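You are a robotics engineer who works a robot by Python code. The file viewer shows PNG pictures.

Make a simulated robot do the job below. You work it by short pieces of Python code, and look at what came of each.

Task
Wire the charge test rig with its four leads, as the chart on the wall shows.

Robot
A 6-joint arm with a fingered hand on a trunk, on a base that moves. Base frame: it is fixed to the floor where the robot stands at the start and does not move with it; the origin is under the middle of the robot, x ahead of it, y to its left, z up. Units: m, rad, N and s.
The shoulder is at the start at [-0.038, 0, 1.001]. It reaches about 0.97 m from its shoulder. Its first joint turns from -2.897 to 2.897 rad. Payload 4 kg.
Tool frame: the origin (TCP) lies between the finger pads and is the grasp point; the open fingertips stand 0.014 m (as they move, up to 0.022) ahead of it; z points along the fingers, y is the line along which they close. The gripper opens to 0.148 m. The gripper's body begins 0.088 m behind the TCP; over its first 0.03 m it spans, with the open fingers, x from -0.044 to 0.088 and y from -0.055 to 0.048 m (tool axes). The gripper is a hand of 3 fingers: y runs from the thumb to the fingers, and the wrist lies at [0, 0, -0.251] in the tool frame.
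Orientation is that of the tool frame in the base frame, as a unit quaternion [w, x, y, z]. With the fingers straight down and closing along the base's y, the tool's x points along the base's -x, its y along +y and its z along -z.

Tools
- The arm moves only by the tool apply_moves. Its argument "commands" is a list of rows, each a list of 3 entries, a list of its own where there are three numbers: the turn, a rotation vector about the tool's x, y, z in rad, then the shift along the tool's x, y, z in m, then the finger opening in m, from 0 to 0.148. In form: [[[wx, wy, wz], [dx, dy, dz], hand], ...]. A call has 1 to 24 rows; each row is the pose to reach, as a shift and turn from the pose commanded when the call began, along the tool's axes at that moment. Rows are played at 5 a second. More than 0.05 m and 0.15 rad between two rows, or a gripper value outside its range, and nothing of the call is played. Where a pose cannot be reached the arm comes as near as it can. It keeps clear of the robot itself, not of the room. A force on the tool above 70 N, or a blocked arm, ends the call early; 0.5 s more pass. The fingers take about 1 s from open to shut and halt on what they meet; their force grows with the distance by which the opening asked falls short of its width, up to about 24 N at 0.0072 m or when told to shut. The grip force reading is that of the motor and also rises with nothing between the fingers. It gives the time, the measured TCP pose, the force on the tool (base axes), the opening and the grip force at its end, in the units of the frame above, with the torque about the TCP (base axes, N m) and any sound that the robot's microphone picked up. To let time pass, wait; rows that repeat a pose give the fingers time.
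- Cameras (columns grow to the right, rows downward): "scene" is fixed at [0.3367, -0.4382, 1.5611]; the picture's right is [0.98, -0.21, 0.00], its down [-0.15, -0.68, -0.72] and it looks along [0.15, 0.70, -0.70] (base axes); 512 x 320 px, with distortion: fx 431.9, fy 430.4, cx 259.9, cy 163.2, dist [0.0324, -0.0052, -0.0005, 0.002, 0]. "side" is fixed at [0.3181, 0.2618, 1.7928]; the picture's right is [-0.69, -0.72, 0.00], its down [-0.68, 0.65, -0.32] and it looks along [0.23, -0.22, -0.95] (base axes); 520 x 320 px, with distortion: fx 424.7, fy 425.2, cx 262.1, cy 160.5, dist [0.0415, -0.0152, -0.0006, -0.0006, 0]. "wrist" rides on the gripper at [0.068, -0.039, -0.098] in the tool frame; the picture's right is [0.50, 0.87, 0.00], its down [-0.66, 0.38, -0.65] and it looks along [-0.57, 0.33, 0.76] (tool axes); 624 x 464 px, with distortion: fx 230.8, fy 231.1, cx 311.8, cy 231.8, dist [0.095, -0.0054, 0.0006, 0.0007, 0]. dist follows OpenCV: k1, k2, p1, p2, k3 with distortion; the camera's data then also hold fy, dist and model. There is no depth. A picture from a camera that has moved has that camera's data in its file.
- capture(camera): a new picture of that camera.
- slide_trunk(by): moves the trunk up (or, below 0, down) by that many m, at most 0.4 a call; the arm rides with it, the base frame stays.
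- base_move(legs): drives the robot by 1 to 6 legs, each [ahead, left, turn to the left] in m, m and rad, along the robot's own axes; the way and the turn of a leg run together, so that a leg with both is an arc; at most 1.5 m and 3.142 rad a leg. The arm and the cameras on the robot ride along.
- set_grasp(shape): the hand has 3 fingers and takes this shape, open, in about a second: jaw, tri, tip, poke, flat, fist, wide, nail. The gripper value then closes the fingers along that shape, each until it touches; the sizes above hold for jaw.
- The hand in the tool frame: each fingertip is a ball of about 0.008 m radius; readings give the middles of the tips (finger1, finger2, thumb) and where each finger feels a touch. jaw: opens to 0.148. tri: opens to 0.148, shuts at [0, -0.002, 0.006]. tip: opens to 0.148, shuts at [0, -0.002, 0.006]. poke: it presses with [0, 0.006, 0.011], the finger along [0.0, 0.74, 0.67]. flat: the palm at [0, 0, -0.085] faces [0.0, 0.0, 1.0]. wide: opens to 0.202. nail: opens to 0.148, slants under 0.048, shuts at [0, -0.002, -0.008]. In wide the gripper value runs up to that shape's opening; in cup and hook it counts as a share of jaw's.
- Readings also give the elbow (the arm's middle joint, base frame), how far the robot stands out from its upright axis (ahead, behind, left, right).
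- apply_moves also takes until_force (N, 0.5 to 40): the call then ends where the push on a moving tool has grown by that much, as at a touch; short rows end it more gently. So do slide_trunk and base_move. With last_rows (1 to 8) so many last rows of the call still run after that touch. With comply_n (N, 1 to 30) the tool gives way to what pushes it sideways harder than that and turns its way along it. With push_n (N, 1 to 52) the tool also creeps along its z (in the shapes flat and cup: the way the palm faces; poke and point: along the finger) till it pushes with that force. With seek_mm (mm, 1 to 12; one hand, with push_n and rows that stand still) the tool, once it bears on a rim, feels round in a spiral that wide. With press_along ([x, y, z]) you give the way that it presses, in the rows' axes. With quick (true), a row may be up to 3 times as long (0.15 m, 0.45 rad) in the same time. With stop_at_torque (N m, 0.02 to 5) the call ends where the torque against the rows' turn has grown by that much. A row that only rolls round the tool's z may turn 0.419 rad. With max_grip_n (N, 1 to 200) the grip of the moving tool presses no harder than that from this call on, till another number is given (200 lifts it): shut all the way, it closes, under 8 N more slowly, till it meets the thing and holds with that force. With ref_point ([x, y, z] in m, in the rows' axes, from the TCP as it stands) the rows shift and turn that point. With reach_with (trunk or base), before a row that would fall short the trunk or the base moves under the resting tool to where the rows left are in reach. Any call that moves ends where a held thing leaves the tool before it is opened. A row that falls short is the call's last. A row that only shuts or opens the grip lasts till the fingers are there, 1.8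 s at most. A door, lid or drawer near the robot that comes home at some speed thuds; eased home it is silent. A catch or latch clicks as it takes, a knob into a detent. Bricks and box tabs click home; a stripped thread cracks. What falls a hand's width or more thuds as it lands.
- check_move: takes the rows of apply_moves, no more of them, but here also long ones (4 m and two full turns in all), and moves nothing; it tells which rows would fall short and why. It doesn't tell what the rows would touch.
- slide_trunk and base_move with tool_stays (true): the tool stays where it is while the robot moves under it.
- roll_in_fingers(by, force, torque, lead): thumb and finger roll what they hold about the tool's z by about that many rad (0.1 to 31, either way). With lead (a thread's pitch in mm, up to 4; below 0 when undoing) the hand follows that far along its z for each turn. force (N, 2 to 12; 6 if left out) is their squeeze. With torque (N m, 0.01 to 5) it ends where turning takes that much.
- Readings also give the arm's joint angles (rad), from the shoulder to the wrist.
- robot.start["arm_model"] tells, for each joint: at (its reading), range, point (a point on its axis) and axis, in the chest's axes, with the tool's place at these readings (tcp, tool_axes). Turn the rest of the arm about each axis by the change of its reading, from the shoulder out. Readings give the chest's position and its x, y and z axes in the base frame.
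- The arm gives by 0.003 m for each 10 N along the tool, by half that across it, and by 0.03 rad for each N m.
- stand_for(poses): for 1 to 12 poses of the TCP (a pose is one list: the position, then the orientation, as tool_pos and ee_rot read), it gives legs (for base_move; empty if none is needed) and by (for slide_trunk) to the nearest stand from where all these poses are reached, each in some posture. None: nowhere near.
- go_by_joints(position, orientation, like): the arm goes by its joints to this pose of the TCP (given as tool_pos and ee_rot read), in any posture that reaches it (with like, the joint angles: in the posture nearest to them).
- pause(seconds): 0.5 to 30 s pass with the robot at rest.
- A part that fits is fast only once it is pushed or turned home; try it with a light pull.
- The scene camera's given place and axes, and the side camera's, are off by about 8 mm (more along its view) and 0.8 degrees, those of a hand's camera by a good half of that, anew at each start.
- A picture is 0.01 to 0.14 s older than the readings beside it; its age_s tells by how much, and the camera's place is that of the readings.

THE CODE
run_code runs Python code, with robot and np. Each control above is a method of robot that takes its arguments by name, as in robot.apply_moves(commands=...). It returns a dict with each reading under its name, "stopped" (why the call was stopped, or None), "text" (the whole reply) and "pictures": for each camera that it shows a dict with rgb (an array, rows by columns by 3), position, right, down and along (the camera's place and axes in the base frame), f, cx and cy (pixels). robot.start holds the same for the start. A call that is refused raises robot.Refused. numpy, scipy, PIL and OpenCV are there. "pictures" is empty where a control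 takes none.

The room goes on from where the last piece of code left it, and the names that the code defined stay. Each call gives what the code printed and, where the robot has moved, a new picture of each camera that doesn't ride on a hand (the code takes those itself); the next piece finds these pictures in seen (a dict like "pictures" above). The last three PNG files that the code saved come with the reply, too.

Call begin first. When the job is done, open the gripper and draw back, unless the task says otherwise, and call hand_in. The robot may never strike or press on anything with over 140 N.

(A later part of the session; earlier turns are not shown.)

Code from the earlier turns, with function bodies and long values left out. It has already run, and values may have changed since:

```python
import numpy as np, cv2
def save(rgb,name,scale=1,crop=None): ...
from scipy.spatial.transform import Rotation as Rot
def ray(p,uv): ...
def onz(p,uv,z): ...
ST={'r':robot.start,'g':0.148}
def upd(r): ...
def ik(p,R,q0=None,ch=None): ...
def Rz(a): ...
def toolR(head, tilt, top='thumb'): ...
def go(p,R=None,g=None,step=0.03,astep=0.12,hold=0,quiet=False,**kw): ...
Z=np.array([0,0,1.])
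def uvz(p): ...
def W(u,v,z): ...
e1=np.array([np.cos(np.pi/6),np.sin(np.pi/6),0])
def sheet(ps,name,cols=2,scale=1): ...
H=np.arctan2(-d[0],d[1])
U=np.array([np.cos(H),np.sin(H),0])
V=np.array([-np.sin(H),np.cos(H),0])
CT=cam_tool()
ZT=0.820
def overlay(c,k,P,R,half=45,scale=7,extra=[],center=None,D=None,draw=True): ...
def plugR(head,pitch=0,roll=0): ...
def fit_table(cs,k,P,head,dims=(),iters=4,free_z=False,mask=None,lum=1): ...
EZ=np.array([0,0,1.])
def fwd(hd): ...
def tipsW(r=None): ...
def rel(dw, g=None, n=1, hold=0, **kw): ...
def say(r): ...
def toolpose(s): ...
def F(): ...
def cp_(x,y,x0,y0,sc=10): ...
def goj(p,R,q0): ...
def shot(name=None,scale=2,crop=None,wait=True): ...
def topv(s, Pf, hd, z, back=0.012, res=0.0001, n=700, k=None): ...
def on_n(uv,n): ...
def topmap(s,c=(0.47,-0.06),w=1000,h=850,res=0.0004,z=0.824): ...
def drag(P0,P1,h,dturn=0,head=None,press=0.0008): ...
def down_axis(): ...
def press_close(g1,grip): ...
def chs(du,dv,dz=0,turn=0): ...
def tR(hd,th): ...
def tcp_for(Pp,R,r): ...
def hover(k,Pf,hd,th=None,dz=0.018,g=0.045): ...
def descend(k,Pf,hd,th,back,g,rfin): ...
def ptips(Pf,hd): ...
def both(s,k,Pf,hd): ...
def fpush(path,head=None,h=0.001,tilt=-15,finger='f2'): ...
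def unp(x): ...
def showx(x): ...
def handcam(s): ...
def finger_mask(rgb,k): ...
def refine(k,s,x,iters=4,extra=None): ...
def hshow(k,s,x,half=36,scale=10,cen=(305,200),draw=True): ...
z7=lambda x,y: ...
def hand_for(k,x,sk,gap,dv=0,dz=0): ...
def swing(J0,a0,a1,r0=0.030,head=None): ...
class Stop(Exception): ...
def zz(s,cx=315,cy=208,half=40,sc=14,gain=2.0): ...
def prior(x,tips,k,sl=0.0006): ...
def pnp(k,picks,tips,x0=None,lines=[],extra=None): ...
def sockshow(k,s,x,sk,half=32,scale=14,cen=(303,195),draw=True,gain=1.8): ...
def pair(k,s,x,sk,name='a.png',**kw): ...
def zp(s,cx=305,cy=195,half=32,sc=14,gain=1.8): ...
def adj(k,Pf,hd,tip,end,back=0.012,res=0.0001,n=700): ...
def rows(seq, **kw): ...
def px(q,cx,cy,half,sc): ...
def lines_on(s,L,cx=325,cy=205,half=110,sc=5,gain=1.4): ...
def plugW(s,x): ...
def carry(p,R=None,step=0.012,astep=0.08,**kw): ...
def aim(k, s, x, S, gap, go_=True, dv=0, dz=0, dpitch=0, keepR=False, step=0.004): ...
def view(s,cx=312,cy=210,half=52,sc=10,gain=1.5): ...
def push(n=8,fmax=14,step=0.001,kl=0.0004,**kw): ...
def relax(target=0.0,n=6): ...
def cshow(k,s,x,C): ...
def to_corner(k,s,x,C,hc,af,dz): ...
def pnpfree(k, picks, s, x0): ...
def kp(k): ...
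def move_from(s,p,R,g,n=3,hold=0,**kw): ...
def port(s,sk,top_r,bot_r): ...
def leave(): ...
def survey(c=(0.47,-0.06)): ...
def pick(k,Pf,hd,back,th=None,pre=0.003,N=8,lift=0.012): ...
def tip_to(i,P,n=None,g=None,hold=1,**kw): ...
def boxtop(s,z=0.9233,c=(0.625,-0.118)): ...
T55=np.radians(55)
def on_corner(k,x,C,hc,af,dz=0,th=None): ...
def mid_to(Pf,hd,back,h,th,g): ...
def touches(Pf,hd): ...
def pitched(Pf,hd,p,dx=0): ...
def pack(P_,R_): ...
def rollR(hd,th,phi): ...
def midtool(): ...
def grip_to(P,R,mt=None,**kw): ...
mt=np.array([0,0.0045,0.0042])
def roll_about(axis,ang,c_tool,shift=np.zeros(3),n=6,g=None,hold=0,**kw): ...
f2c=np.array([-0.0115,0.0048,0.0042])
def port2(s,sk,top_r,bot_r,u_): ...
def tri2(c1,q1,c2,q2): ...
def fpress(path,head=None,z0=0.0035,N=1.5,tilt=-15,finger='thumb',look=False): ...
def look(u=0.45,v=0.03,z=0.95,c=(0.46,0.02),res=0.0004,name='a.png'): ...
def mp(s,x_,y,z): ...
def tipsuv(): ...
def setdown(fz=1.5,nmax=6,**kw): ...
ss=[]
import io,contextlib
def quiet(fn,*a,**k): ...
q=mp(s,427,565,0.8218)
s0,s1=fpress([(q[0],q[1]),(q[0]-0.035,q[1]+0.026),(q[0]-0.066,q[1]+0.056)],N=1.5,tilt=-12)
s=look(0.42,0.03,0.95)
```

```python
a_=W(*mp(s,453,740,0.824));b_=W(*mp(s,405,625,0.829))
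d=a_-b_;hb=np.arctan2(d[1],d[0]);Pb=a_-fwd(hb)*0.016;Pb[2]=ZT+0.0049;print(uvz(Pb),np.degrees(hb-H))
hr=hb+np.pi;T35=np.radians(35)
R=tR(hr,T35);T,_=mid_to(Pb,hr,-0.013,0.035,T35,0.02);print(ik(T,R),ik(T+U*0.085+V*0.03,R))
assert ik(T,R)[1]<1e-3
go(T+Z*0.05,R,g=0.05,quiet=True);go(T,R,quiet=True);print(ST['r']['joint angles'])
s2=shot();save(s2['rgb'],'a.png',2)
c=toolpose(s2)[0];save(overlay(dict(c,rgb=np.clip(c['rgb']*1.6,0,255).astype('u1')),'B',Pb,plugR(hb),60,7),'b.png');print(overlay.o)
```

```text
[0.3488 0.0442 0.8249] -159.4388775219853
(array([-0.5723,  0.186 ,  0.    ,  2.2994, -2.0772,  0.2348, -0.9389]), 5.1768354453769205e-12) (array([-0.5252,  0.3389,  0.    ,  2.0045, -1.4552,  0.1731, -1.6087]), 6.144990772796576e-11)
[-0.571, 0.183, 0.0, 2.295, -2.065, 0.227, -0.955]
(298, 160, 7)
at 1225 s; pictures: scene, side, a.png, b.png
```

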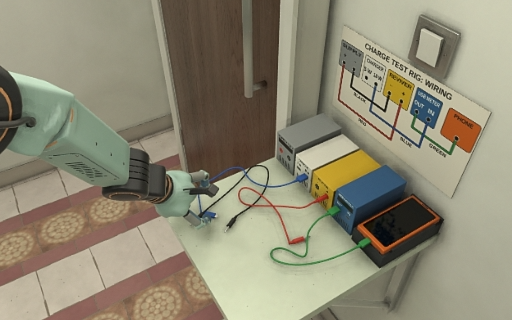

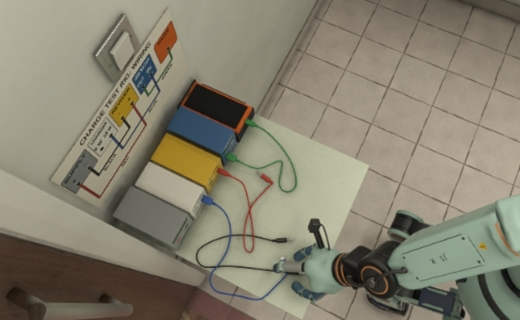

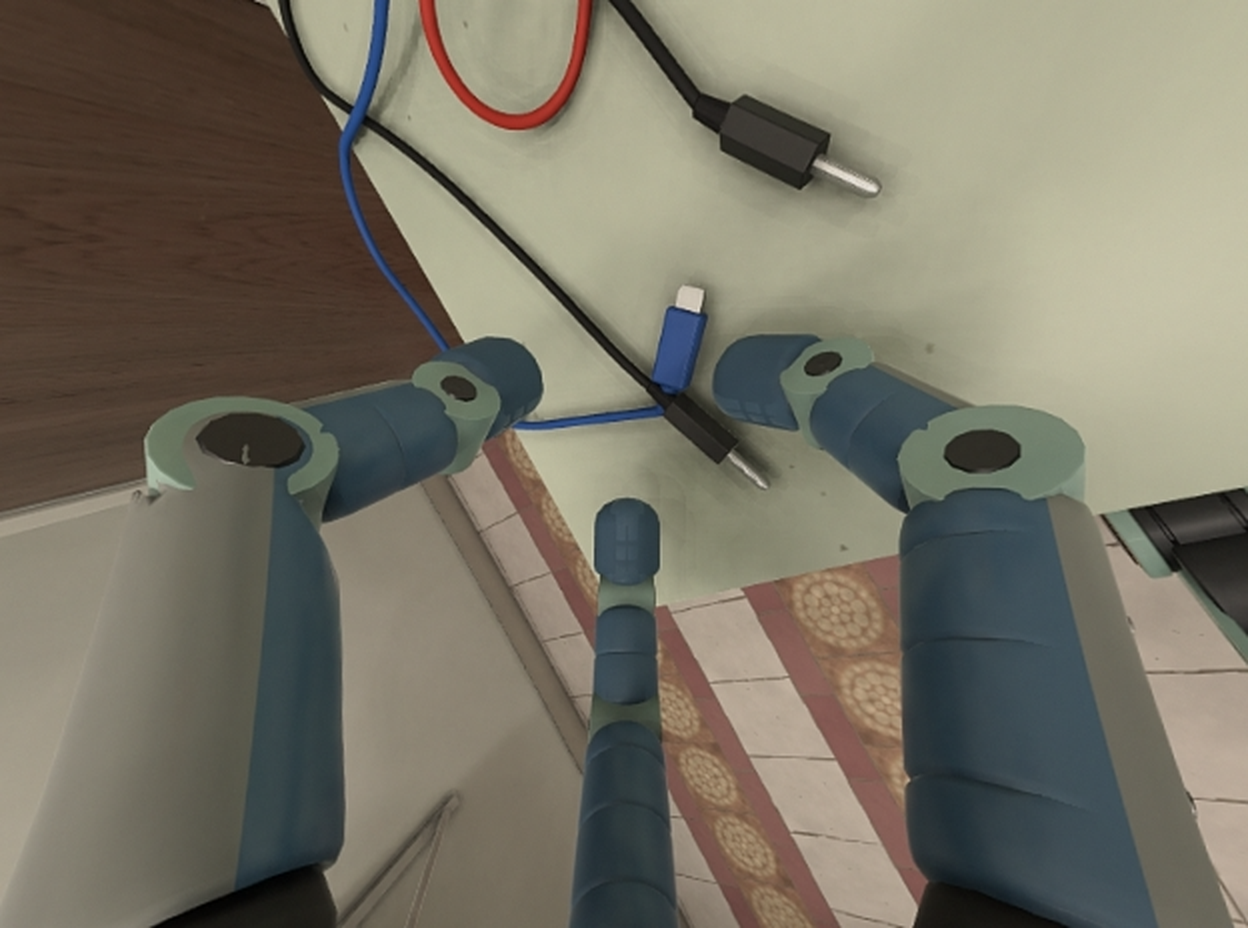

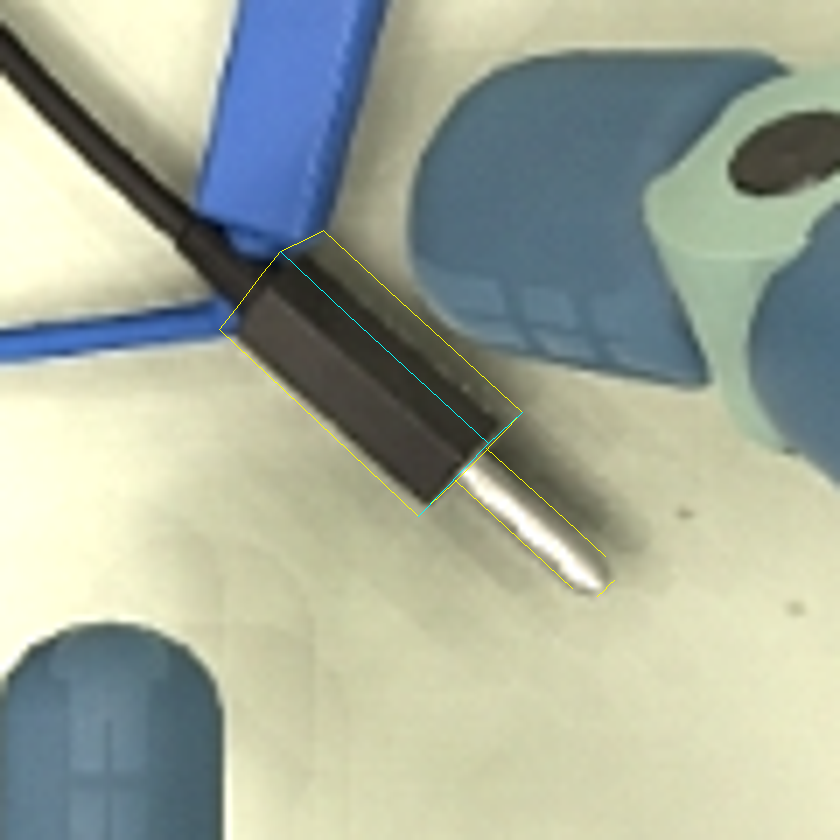

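```python
T42=np.radians(42)
s0=descend('B',Pb,hr,T42,-0.013,0.020,0.0125)
rows([(-Z*0.0015,0.020),(-Z*0.002,0.016),(-Z*0.002,0.005),(-Z*0.002,0.005)],max_grip_n=6);tipsuv()
rows([(Z*0.004*i,0.005) for i in range(1,5)]);s1=shot(wait=False)
assert ST['r']['gripper_width']>0.008
rel(U*0.04+V*0.015,n=8);assert ST['r']['gripper_width']>0.008
rel(U*0.042+V*0.015-Z*0.005,n=8);s2=shot(wait=False)
rel(-Z*0.008,n=4,until_force=2.0)
rows([(Z*0,0.02),(Z*0,0.024),(Z*0.01,0.024),(Z*0.03,0.024)])
sheet([s1,s2],'b.png',scale=1.4)
s=look(0.42,0.03,0.95)
```

```text
! ['touch: [[0.0116, 0.0118, 0.0153], [-0.0129, 0.0125, 0.0151], -]', "stopped in row 10: the force on the tool changed by as much as was asked; the commanded pose now lies on the row's line, as far along as the tool got"]
  uvz [0.3605 0.0489 0.8381] F(uvz) [-0.4  0.7  2.9] mean w 0.0199 ff 0.1 ['touch: [[0.0115, 0.0114, 0.0148], [-0.0112, 0.0126, 0.015], -]']
  tips in plug frame mm [[10.7, -16.4, 8.4], [10.3, 15.5, 9.2], [30.5, 0.2, 25.8]]
  uvz [0.3619 0.0489 0.8367] F(uvz) [-0.5 -0.2  0.4] mean w 0.0139 ff 5.9 ['touch: [[0.0032, 0.0065, 0.0084], [-0.0035, 0.0057, 0.0078], -]']
   tips [[9.4, 4.0, 1.8], [-8.3, 4.1, 2.4], [0.2, -9.6, 2.7]]
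   tips uvz [[363.5, 39.5, 832.7], [357.6, 56.2, 832.2], [370.4, 51.9, 841.1]]
  uvz [0.3627 0.0491 0.8521] F(uvz) [ 0.9 -0.  -0.4]  w 0.0139 ff 5.9 ['touch: [[0.0043, 0.0055, 0.0088], [-0.0039, 0.0063, 0.0082], -]']
   tips [[9.4, 4.0, 1.8], [-8.3, 4.1, 2.4], [0.2, -9.6, 2.7]]
  uvz [0.4021 0.0629 0.8524] F(uvz) [-0.4 -0.3 -0.9]  w 0.0139 ff 6.0 ['touch: [[0.0036, 0.0057, 0.0081], [-0.0035, 0.0059, 0.0081], -]']
  uvz [0.4446 0.0793 0.8479] F(uvz) [ 0.4 -0.4 -0.2]  w 0.0139 ff 5.9 ['touch: [[0.0041, 0.0061, 0.0078], [-0.0046, 0.0057, 0.0077], -]']
  uvz [0.4446 0.0778 0.8398] F(uvz) [-0.1 -0.5  0.3]  w 0.0139 ff 5.9 ['touch: [[0.0035, 0.006, 0.0078], [-0.0046, 0.005, 0.0083], -]']
  uvz [0.4435 0.0785 0.8689] F(uvz) [-0.2  0.4  0.2]  w 0.0235 ff 0.1 []
   tips [[17.9, 9.6, 6.4], [-16.7, 8.9, 5.5], [-0.2, -19.7, 6.7]]
at 1249 s; pictures: scene, side, b.png, a.png
```

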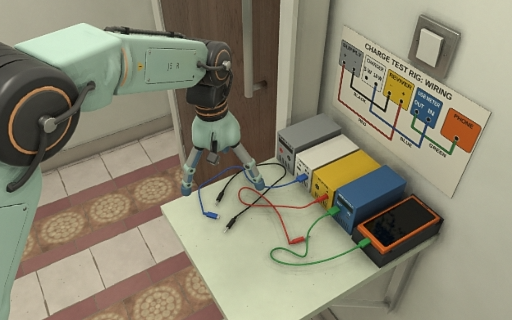

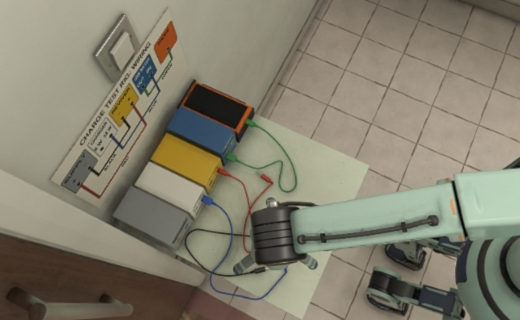

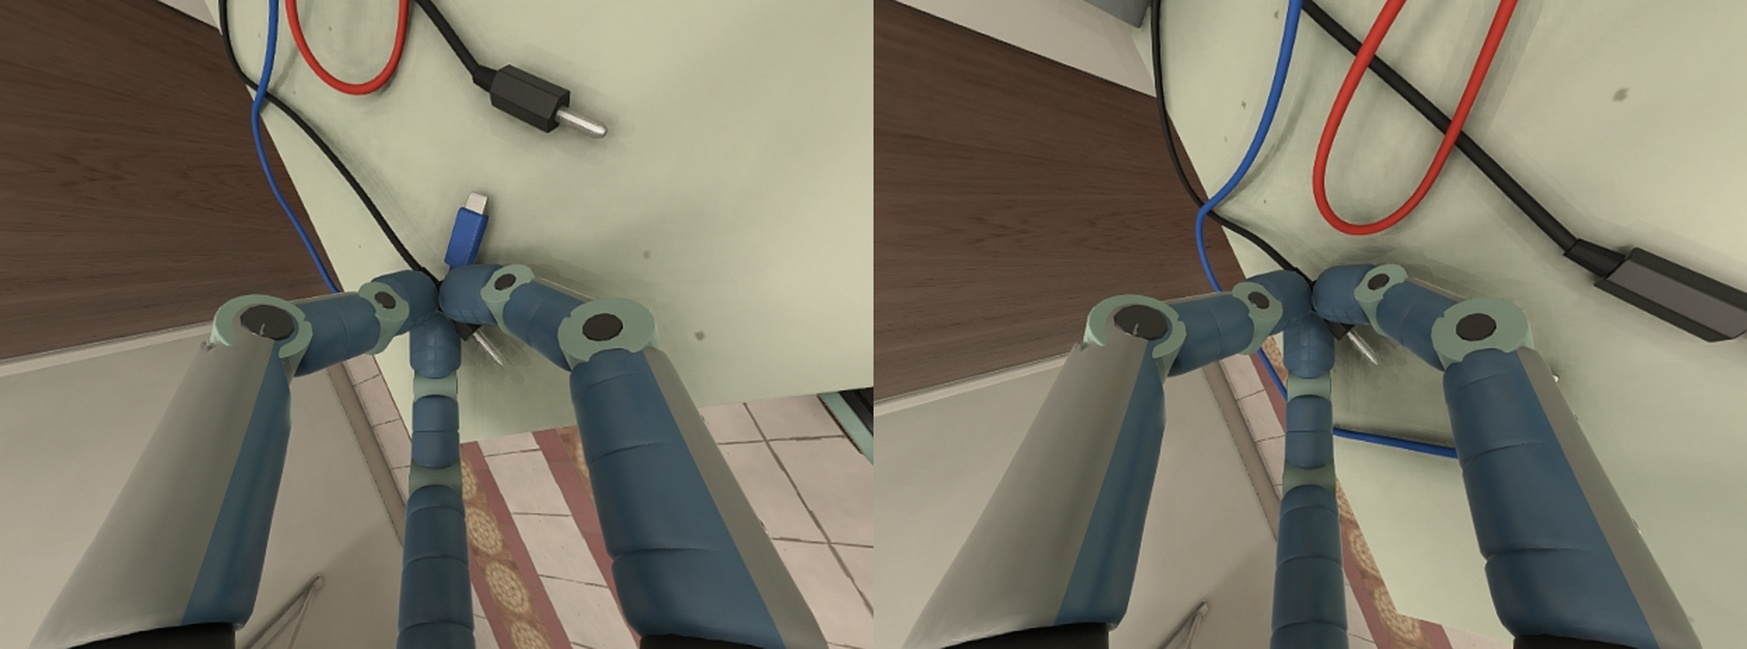

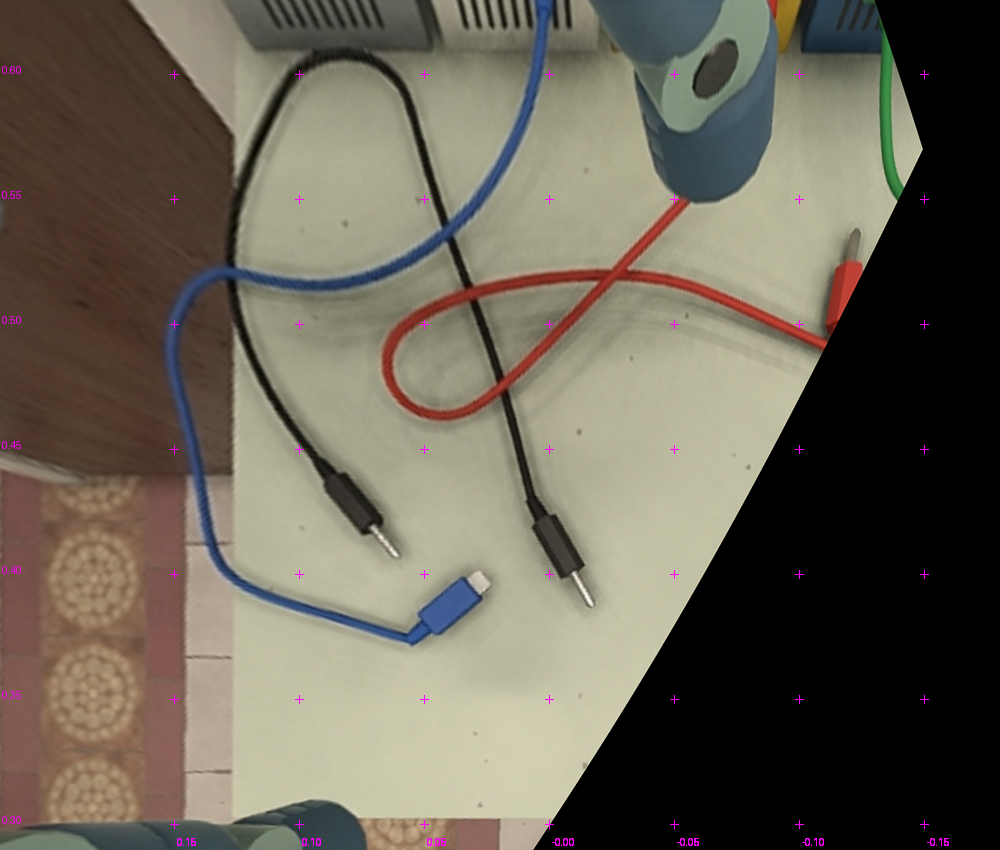

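```python
def cap(q,t=0.0085):
    o,d=ray(CT,q);n=np.array([0.5,-0.866,0]);P=o+d*((t-o@n)/(d@n));return P@e1,P[2]
for q in [(360.5,202),(424,235),(365,199),(432,232.5)]: print(q,np.round(np.array(cap(q))*1000,1))
def clear(back,tilt,out=0,yaw=0,roll=0,dz=0):
    R=Rz(np.radians(yaw))@Rot.from_rotvec([np.radians(roll),0,0]).as_matrix()@toolR(0,np.radians(tilt))
    e2=np.array([-0.866,0.5,0]);tip=np.array([-0.0115,0.0042,0.004]);k1=e2*K1[0]+EZ*K1[1]+[0,-0.002,0];k2=e2*K2[0]+EZ*K2[1]
    org=np.array([-back-out,0,dz])-R@np.array([0,0.0042,0.004])
    pts=np.array([org+R@(a+(b-a)*t) for a,b in ((tip,k1),(k1,k2)) for t in np.linspace(0,1,21)])
    lo=np.array([-0.0238,0.030-0.00785,-0.0038]);hi=np.array([0,0.03785,0.0038])
    db=np.linalg.norm(np.maximum(0,np.maximum(lo-pts,pts-hi)),axis=1).min()-0.0085
    rr=np.array([[-0.0238-t,0.030,-max(0,t-0.01)*0.25] for t in np.linspace(0,0.01,6)])
    dr=np.linalg.norm(pts[:,None]-rr[None],axis=2).min()-0.0085-0.0027
    return round(db*1000,1),round(dr*1000,1)
K1=cap((363,200.5));K2=cap((428,234))
for back in (0.016,0.019,0.021):
    for tilt in (45,60):
        print(back,tilt,[clear(back,tilt,out) for out in (0,0.003,0.006)],'yaw10',clear(back,tilt,yaw=10),'roll15',clear(back,tilt,roll=15),'dz2',clear(back,tilt,dz=0.002))
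print('relief grip',clear(0.029,50),clear(0.029,35))
```

```text
(360.5, 202) [27.2 -9.7]
(424, 235) [ 42.3 -38.5]
(365, 199) [29.3 -9. ]
(432, 232.5) [ 44.4 -38.6]
0.016 45 [(np.float64(-5.5), np.float64(-4.5)), (np.float64(-3.6), np.float64(-4.5)), (np.float64(-1.6), np.float64(-3.7))] yaw10 (np.float64(-2.1), np.float64(-1.8)) roll15 (np.float64(-3.0), np.float64(1.3)) dz2 (np.float64(-5.4), np.float64(-3.2))
0.016 60 [(np.float64(-5.3), np.float64(-6.9)), (np.float64(-3.4), np.float64(-5.9)), (np.float64(-1.5), np.float64(-4.5))] yaw10 (np.float64(-2.0), np.float64(-2.5)) roll15 (np.float64(-4.6), np.float64(-2.4)) dz2 (np.float64(-5.3), np.float64(-6.3))
0.019 45 [(np.float64(-3.6), np.float64(-4.5)), (np.float64(-1.6), np.float64(-3.7)), (np.float64(0.4), np.float64(-2.2))] yaw10 (np.float64(-0.6), np.float64(-0.9)) roll15 (np.float64(-2.0), np.float64(1.2)) dz2 (np.float64(-3.5), np.float64(-3.2))
0.019 60 [(np.float64(-3.4), np.float64(-5.9)), (np.float64(-1.5), np.float64(-4.5)), (np.float64(0.4), np.float64(-2.6))] yaw10 (np.float64(-0.5), np.float64(-1.4)) roll15 (np.float64(-2.9), np.float64(-2.4)) dz2 (np.float64(-3.4), np.float64(-5.4))
0.021 45 [(np.float64(-2.3), np.float64(-4.1)), (np.float64(-0.3), np.float64(-2.7)), (np.float64(1.7), np.float64(-1.1))] yaw10 (np.float64(0.4), np.float64(-0.1)) roll15 (np.float64(-1.0), np.float64(1.4)) dz2 (np.float64(-2.3), np.float64(-2.9))
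0.021 60 [(np.float64(-2.1), np.float64(-5.1)), (np.float64(-0.2), np.float64(-3.3)), (np.float64(1.7), np.float64(-1.4))] yaw10 (np.float64(0.5), np.float64(-0.4)) roll15 (np.float64(-1.7), np.float64(-2.0)) dz2 (np.float64(-2.1), np.float64(-4.8))
relief grip (np.float64(3.0), np.float64(-0.0)) (np.float64(2.9), np.float64(0.4))
at 1249 s; pictures: none, as the robot has not moved
```

```python
ss=[]
for sh in ('tip','tri','jaw'):
    if sh!='tip': r=upd(robot.set_grasp(shape=sh))
    rel(Z*0,g=0.014,hold=4);print(sh,(np.array(ST['r']['fingertips'])*1000).round(1).tolist());ss.append(shot(wait=False))
sheet([view(q,cx=312,cy=240,half=150,sc=2) for q in ss],'a.png',cols=3)
```

```text
uvz [0.4187 0.0305 0.9492] F(uvz) [ 0.   0.1 -0.1] mean w 0.0143 ff 0.0 []
tip [[12.2, 6.9, 5.9], [-11.6, 7.0, 6.4], [0.4, -15.5, 6.1]]
  uvz [0.4187 0.0305 0.9492] F(uvz) [-0.  0. -0.] mean w 0.0153 ff 0.1 []
tri [[13.8, 8.0, 5.7], [-13.5, 7.6, 6.3], [-0.4, -15.3, 5.7]]
  uvz [0.4187 0.0305 0.9492] F(uvz) [-0.1 -0.1  0.1] mean w 0.0138 ff 0.1 []
jaw [[12.0, 5.8, 6.5], [-11.7, 7.5, 6.3], [0.5, -14.6, 6.1]]
at 1261 s; pictures: scene, side, a.png
```

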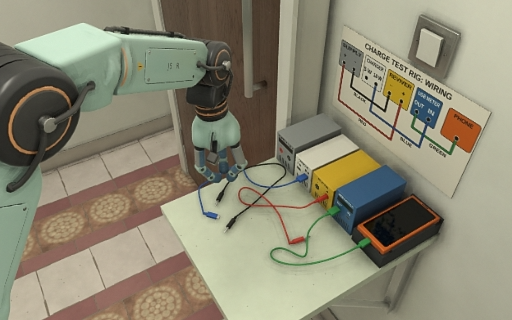

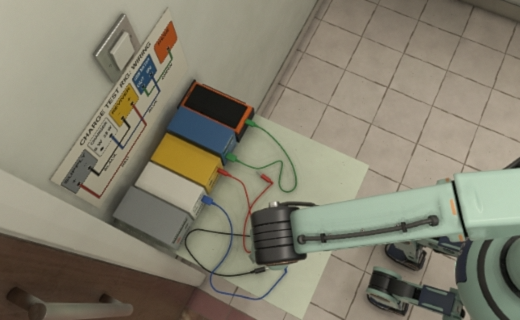

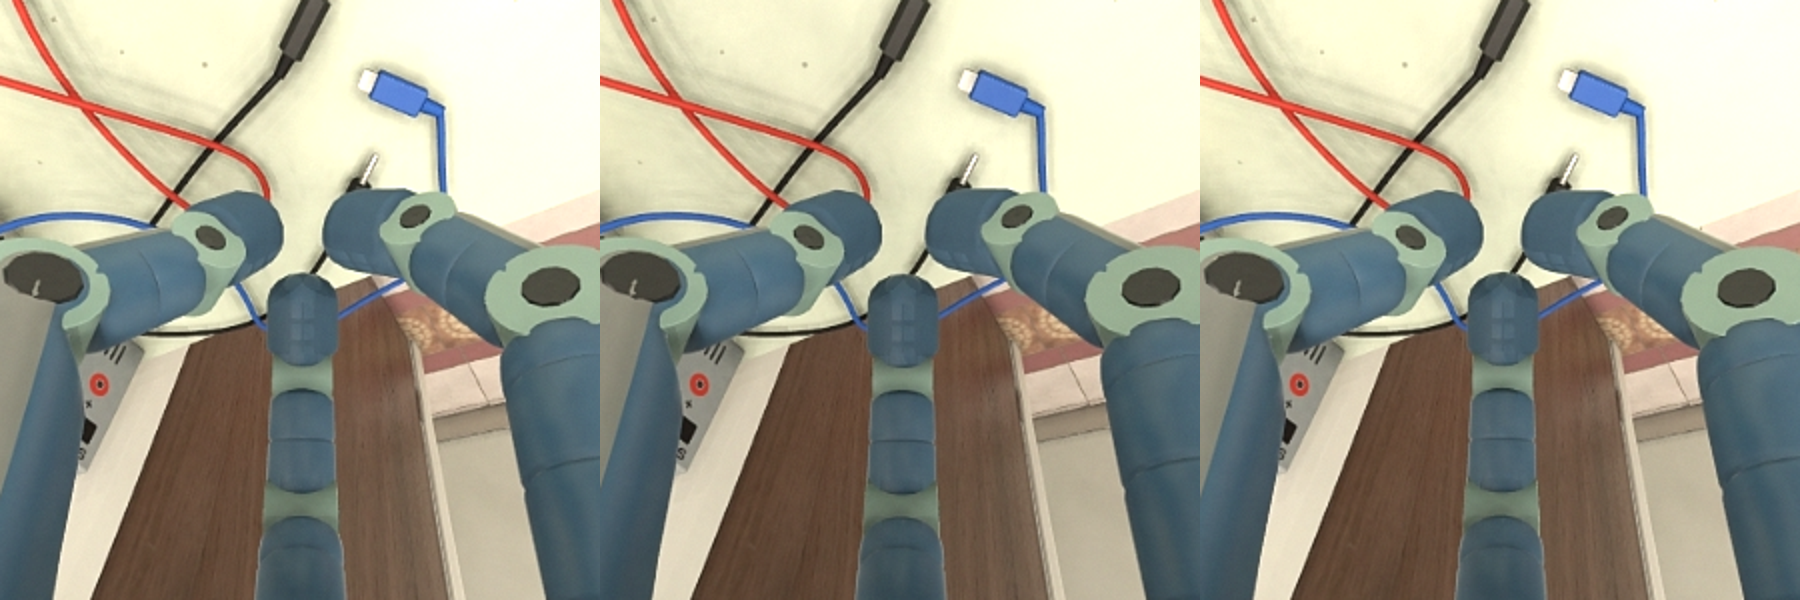

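```python
r=upd(robot.set_grasp(shape='tip'));ST['g']=0.148
a_=W(*mp(s,486,576,0.8246));b_=W(*mp(s,410,641,0.824))
d=a_-b_;hd=np.arctan2(d[1],d[0]);Pf=a_-fwd(hd)*0.006;Pf[2]=ZT+0.0033
Pf,hd,_=fit_table([toolpose(s)[0]],'C',Pf,hd)
print(ik(W(0.305,0.02,0.832),rollR(H-np.radians(88),T55,np.radians(22))),ik(W(0.31,0.02,0.835),tR(H-np.radians(88),T55)))
go(W(0.38,0.05,0.92),tR(hd,T55),g=0.05,quiet=True)
s=hover('C',Pf,hd,T55,g=0.05)
Pf,hd,_=fit_table([toolpose(s)[0]],'C',Pf,hd)
sheet(both(s,'C',Pf,hd),'b.png');save(topmap(s,c=(0.36,0.03),res=0.0002,z=0.820),'a.png')
```

```text
C uvz [0.3951 0.031  0.8233] head-H -49.5 {} n 40 med 0.36 
(array([-0.8996,  0.7298,  0.    ,  1.7272, -0.8822,  1.4716,  0.0786]), 1.6970444916608762e-09) (array([-0.8245,  0.7625,  0.    ,  1.5667, -0.7124,  1.5576, -0.3776]), 1.6684838389286286e-10)
[-0.895, 0.651, 0.0, 1.74, -1.15, 1.293, -0.613]
C uvz [0.3953 0.031  0.8233] head-H -50.6 {} n 46 med 0.22
at 1266 s; pictures: scene, side, b.png, a.png
```

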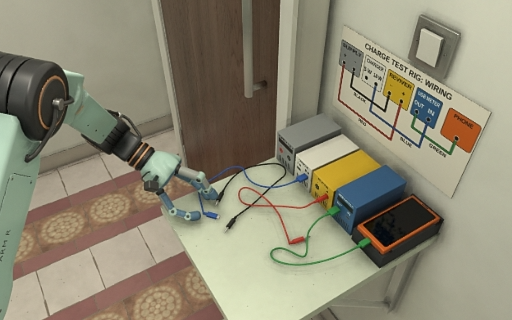

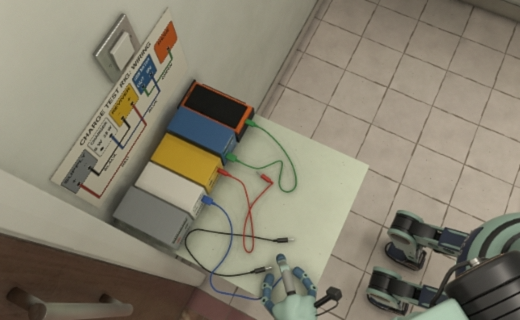

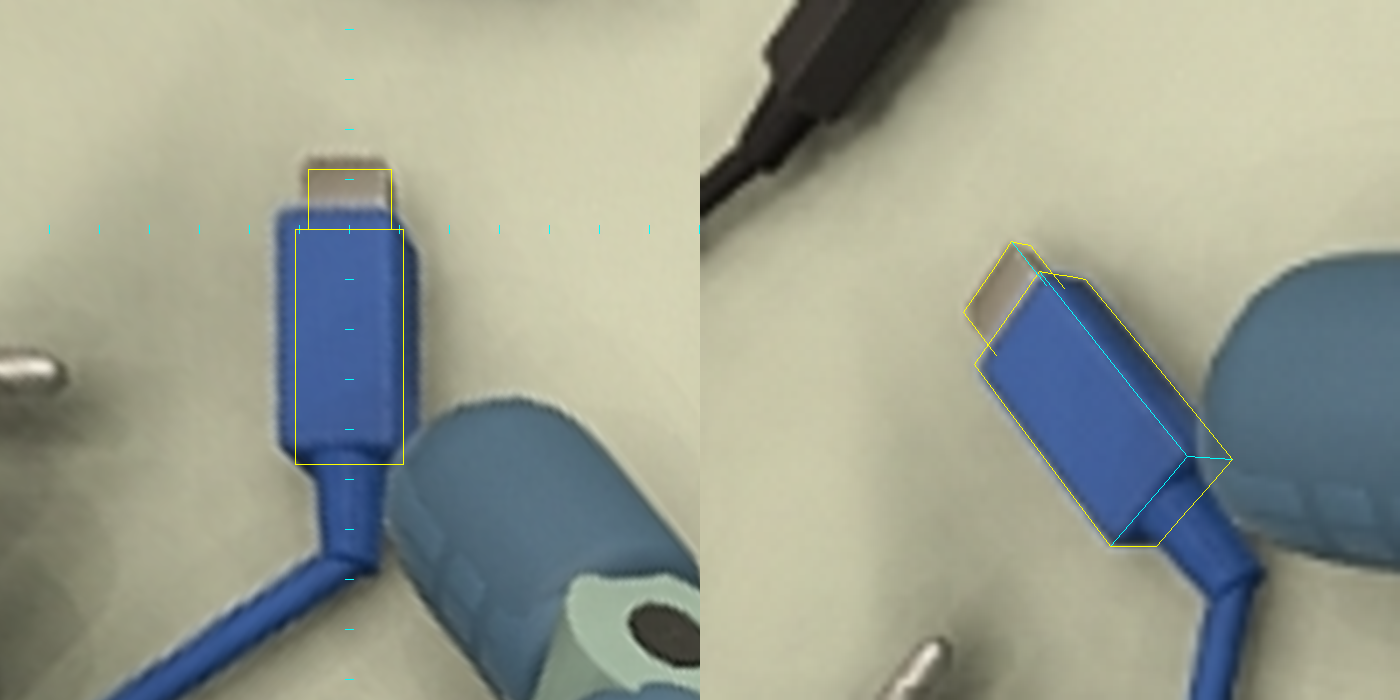

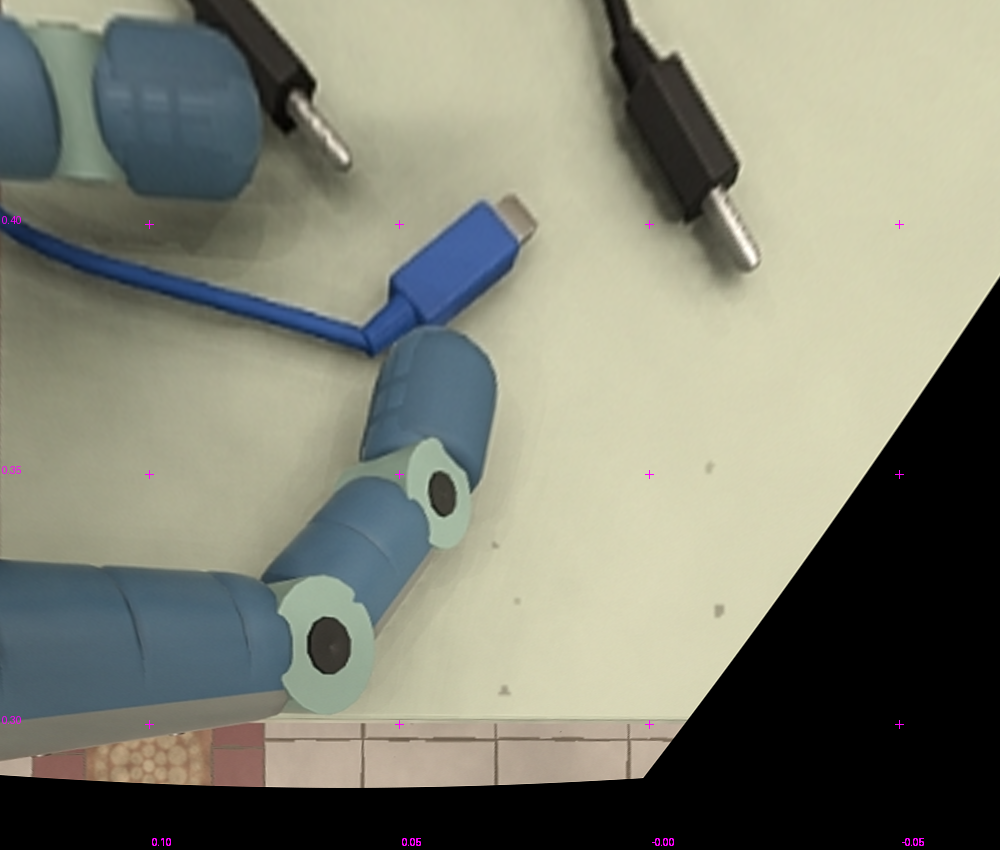

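```python
UE=0.302
s0=descend('C',Pf,hd,T55,0.018,0.018,0.012)
rows([(-Z*0.002,0.018),(-Z*0.003,0.014),(-Z*0.003,0.006),(-Z*0.003,0.006)],max_grip_n=5);ptips(Pf,hd);touches(Pf,hd)
rows([(Z*0.001,0.006),(Z*0.002,0.006)]);tipsuv()
assert ST['r']['gripper_width']>0.011
s1=shot(wait=False)
zg=0.8305
grip_to(W(0.345,0.032,zg),tR(H-np.radians(70),T55),mt,step=0.005,astep=0.06);say(ST['r'])
assert ST['r']['gripper_width']>0.011
hh=H-np.radians(88)
grip_to(W(0.3125,0.018,zg),tR(hh,T55),mt,step=0.005,astep=0.06);say(ST['r']);tipsuv()
s=shot(wait=False)
sheet([view(q,cx=318,cy=210,half=42,sc=10,gain=1.4) for q in (s1,s)],'a.png')
```

```text
! ['touch: [[0.0178, 0.016, 0.011], [-0.0182, 0.0144, 0.011], -]']
  uvz [0.3836 0.0458 0.8389] F(uvz) [-0.3  0.5  0.8] mean w 0.018 ff 0.2 ['touch: [-, [-0.0175, 0.0149, 0.0108], -]']
  tips in plug frame mm [[-18.7, -15.0, 9.3], [-18.3, 14.6, 8.6], [-4.2, 0.3, 29.2]]
  uvz [0.3834 0.047  0.8356] F(uvz) [-0.5  0.   0.4] mean w 0.0155 ff 5.3 ['touch: [[0.0067, 0.0061, 0.0047], [-0.0061, 0.0059, 0.0056], -]']
   tips [[11.6, 4.8, 4.1], [-12.2, 3.9, 4.7], [0.1, -11.2, 3.9]]
  tips in plug frame mm [[-19.3, -10.7, 9.4], [-18.4, 13.1, 9.7], [-10.3, 0.9, 22.5]]
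  touches [[-19.6, -5.8, 7.9, 5.1], [-18.8, 7.0, 7.5, 6.5], '-']
  uvz [0.3839 0.0467 0.8361] F(uvz) [-0.9  0.3 -0.6]  w 0.0155 ff 5.0 ['touch: [[0.0065, 0.0064, 0.0052], [-0.0069, 0.0061, 0.0058], -]']
   tips [[11.6, 4.8, 4.1], [-12.2, 3.9, 4.7], [0.1, -11.2, 3.9]]
   tips uvz [[375.3, 38.8, 829.9], [394.3, 53.2, 830.2], [390.0, 39.2, 843.0]]
  uvz [0.3444 0.034  0.8378] F(uvz) [-0.4 -0.3  0.1]  w 0.0155 ff 4.9 ['touch: [[0.006, 0.0074, 0.0056], [-0.0059, 0.0074, 0.0055], -]']
  uvz [0.3124 0.0173 0.8367] F(uvz) [-0.7 -0.3  0.6]  w 0.0155 ff 4.9 ['touch: [[0.0056, 0.0074, 0.0053], [-0.0061, 0.0065, 0.0055], -]']
   tips uvz [[300.8, 16.2, 830.5], [324.6, 16.1, 830.7], [312.7, 7.7, 843.6]]
at 1281 s; pictures: scene, side, a.png
```

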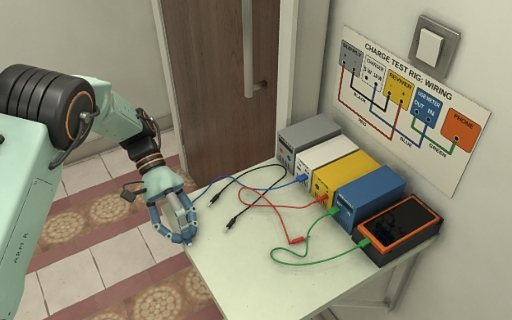

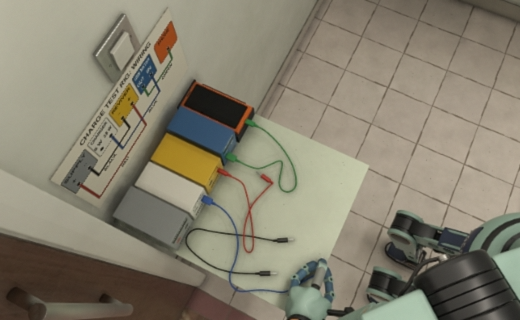

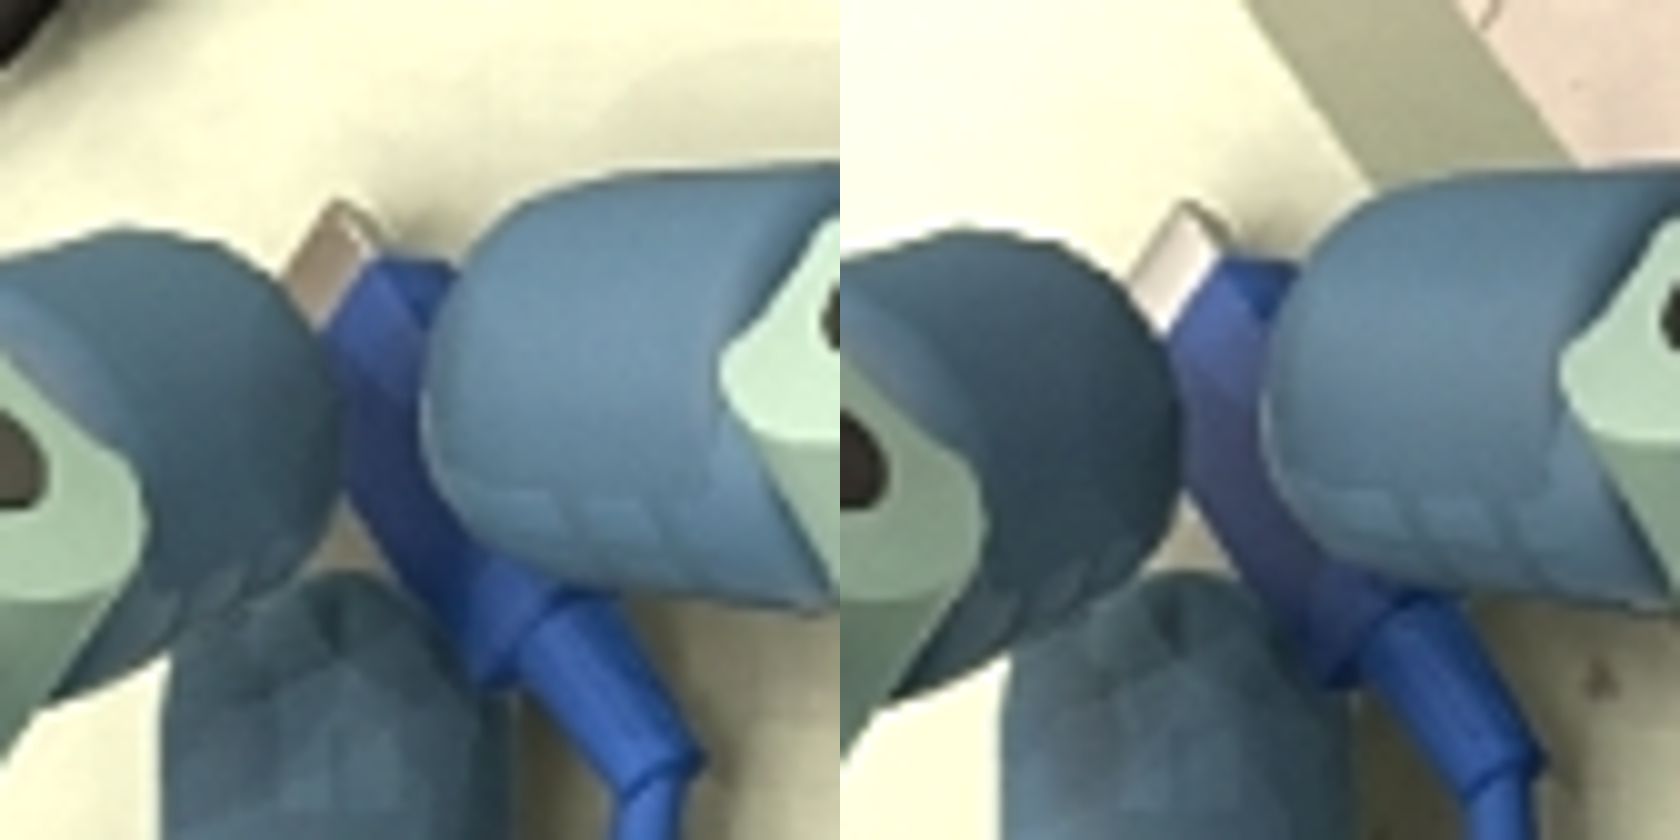

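```python
vf=view.f;c=toolpose(s)[0]
E=[uvz(onz(c,vf(*q),ZT)) for q in [(403,0),(470,98),(530,185)]];print(E);ue=np.mean([e[0] for e in E])
m=uvz(tipsW()[:2].mean(0))
rel(U*(ue+0.0054-0.0028-m[0]),n=3,hold=2);tipsuv()
quiet(setdown,1.2);rel(Z*0,hold=3,max_grip_n=2.5)
s1=shot(wait=False)
roll_about(fwd(hh),np.radians(11),f2c,shift=-U*0.0007,n=5,hold=2)
s2=shot(wait=False)
sheet([view(q,cx=318,cy=210,half=48,sc=8,gain=1.3) for q in (s1,s2)],'b.png')
```

```text
[array([ 0.3011, -0.0174,  0.82  ]), array([ 0.3012, -0.0092,  0.82  ]), array([ 0.3013, -0.0022,  0.82  ])]
  uvz [0.3036 0.0169 0.8374] F(uvz) [-0.4  0.2 -0. ] mean w 0.0155 ff 5.2 ['touch: [[0.0054, 0.0077, 0.007], [-0.0048, 0.0072, 0.0058], -]']
   tips uvz [[292.0, 15.9, 831.2], [315.8, 15.8, 831.5], [303.9, 7.3, 844.3]]
  uvz [0.3035 0.0163 0.8363] F(uvz) [-0.1 -0.2 -0.1] mean w 0.0155 ff 4.6   
  uvz [0.3028 0.0169 0.8342] F(uvz) [-0.1  0.1  1.2] mean w 0.0155 ff 5.2   
   tips uvz [[291.2, 15.8, 828.0], [315.0, 15.7, 828.2], [303.1, 7.3, 841.1]]  
  uvz [0.3027 0.0172 0.8347] F(uvz) [0.4 0.1 1.6] mean w 0.015 ff 2.9 ['touch: [[0.0059, 0.0063, 0.0065], [-0.0056, 0.006, 0.0063], -]']
  uvz [0.3018 0.019  0.8335] F(uvz) [-0.2 -0.2  2. ] mean w 0.0149 ff 2.8 ['touch: [[0.006, 0.0058, 0.0048], [-0.0051, 0.0051, 0.0052], -]']
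   tips uvz [[291.5, 16.9, 824.7], [315.6, 17.7, 829.1], [300.7, 7.3, 840.6]]
at 1289 s; pictures: scene, side, b.png
```

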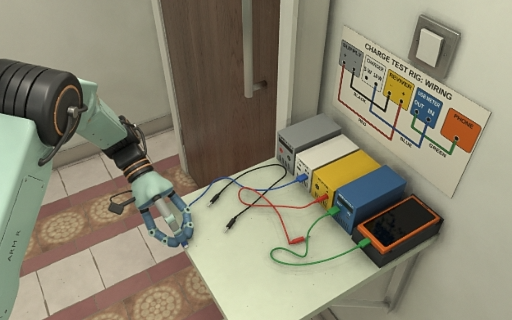

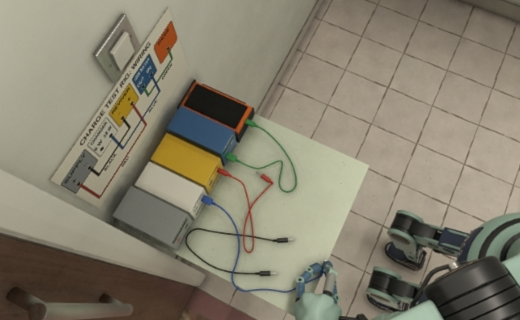

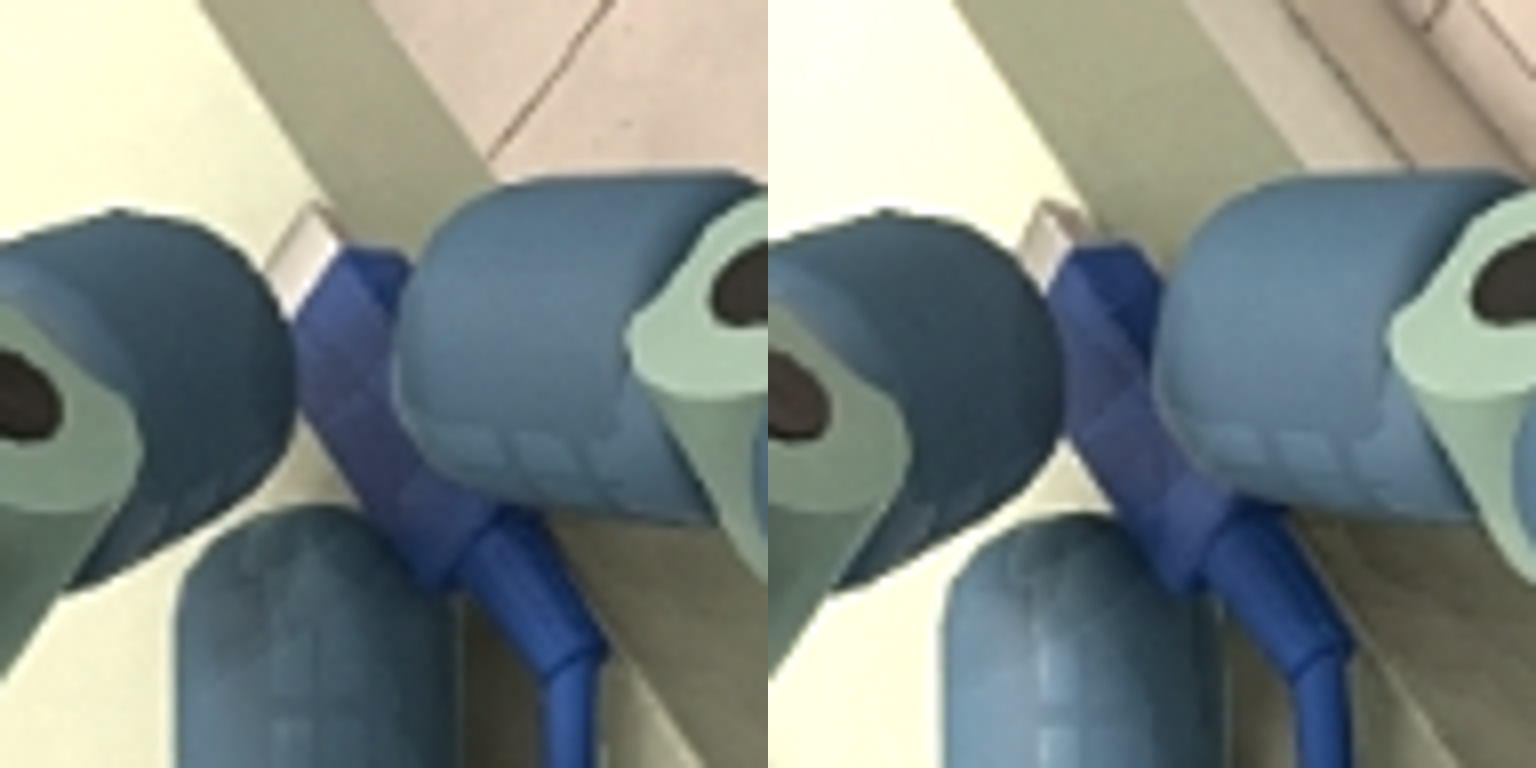

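```python
roll_about(fwd(hh),np.radians(10),f2c,shift=-U*0.0003,n=5,hold=2)
s1=shot(wait=False)
rows([(Z*0,0.006),(Z*0,0.006),(Z*0,0.006)],max_grip_n=9);tipsuv()
s2=shot(wait=False)
rows([(Z*0.003-U*0.0005,0.006),(Z*0.007,0.006),(Z*0.011+U*0.002,0.006),(Z*0.013+U*0.008,0.006),(Z*0.014+U*0.016,0.006),(Z*0.014+U*0.024,0.006)])
assert ST['r']['gripper_width']>0.010
grip_to(W(0.345,-0.02,0.84),tR(H-np.radians(70),np.radians(58)),mt,step=0.006,astep=0.06,max_grip_n=12);say(ST['r'])
s=shot()
sheet([view(q,cx=318,cy=210,half=42,sc=7,gain=1.3) for q in (s1,s2)],'a.png')
save(view(s,cx=318,cy=210,half=42,sc=12,gain=1.4),'c.png')
```

```text
uvz [0.2996 0.0183 0.8301] F(uvz) [-0.8 -0.1  2.6] mean w 0.0149 ff 2.6 ['touch: [[0.0066, 0.0045, 0.0048], [-0.0074, 0.0049, 0.007], -]']
   tips uvz [[289.8, 16.2, 820.3], [314.1, 17.2, 828.2], [297.3, 6.6, 836.8]]
  uvz [0.3008 0.0186 0.8303] F(uvz) [-0.3  0.1  1.3] mean w 0.0152 ff 8.8 ['touch: [[0.0053, 0.0042, 0.0035], [-0.0061, 0.0029, 0.0042], [-0.0013, -0.0019, 0.0063]]']
   tips [[12.1, 2.7, 4.1], [-11.1, 2.7, 4.1], [-0.1, -7.4, 2.1]]
   tips uvz [[291.1, 16.4, 821.8], [312.8, 17.2, 829.9], [299.4, 12.6, 834.9]]
  uvz [0.3254 0.0178 0.8426] F(uvz) [-0.2 -0.2 -0.4]  w 0.0146 ff 8.8 ['touch: [[0.0067, 0.0031, 0.0041], [-0.0064, 0.0028, 0.0042], [-0.0012, -0.0017, 0.0055]]']
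   tips [[12.1, 2.7, 4.1], [-11.1, 2.7, 4.1], [-0.2, -7.1, 1.3]]
  uvz [ 0.3441 -0.0186  0.8469] F(uvz) [-0.7  0.6 -0.2]  w 0.0139 ff 11.9 ['touch: [[0.0071, 0.0029, 0.0048], [-0.0051, 0.0024, 0.0036], [0.0002, -0.0011, 0.0056]]']
at 1297 s; pictures: scene, side, a.png, c.png
```

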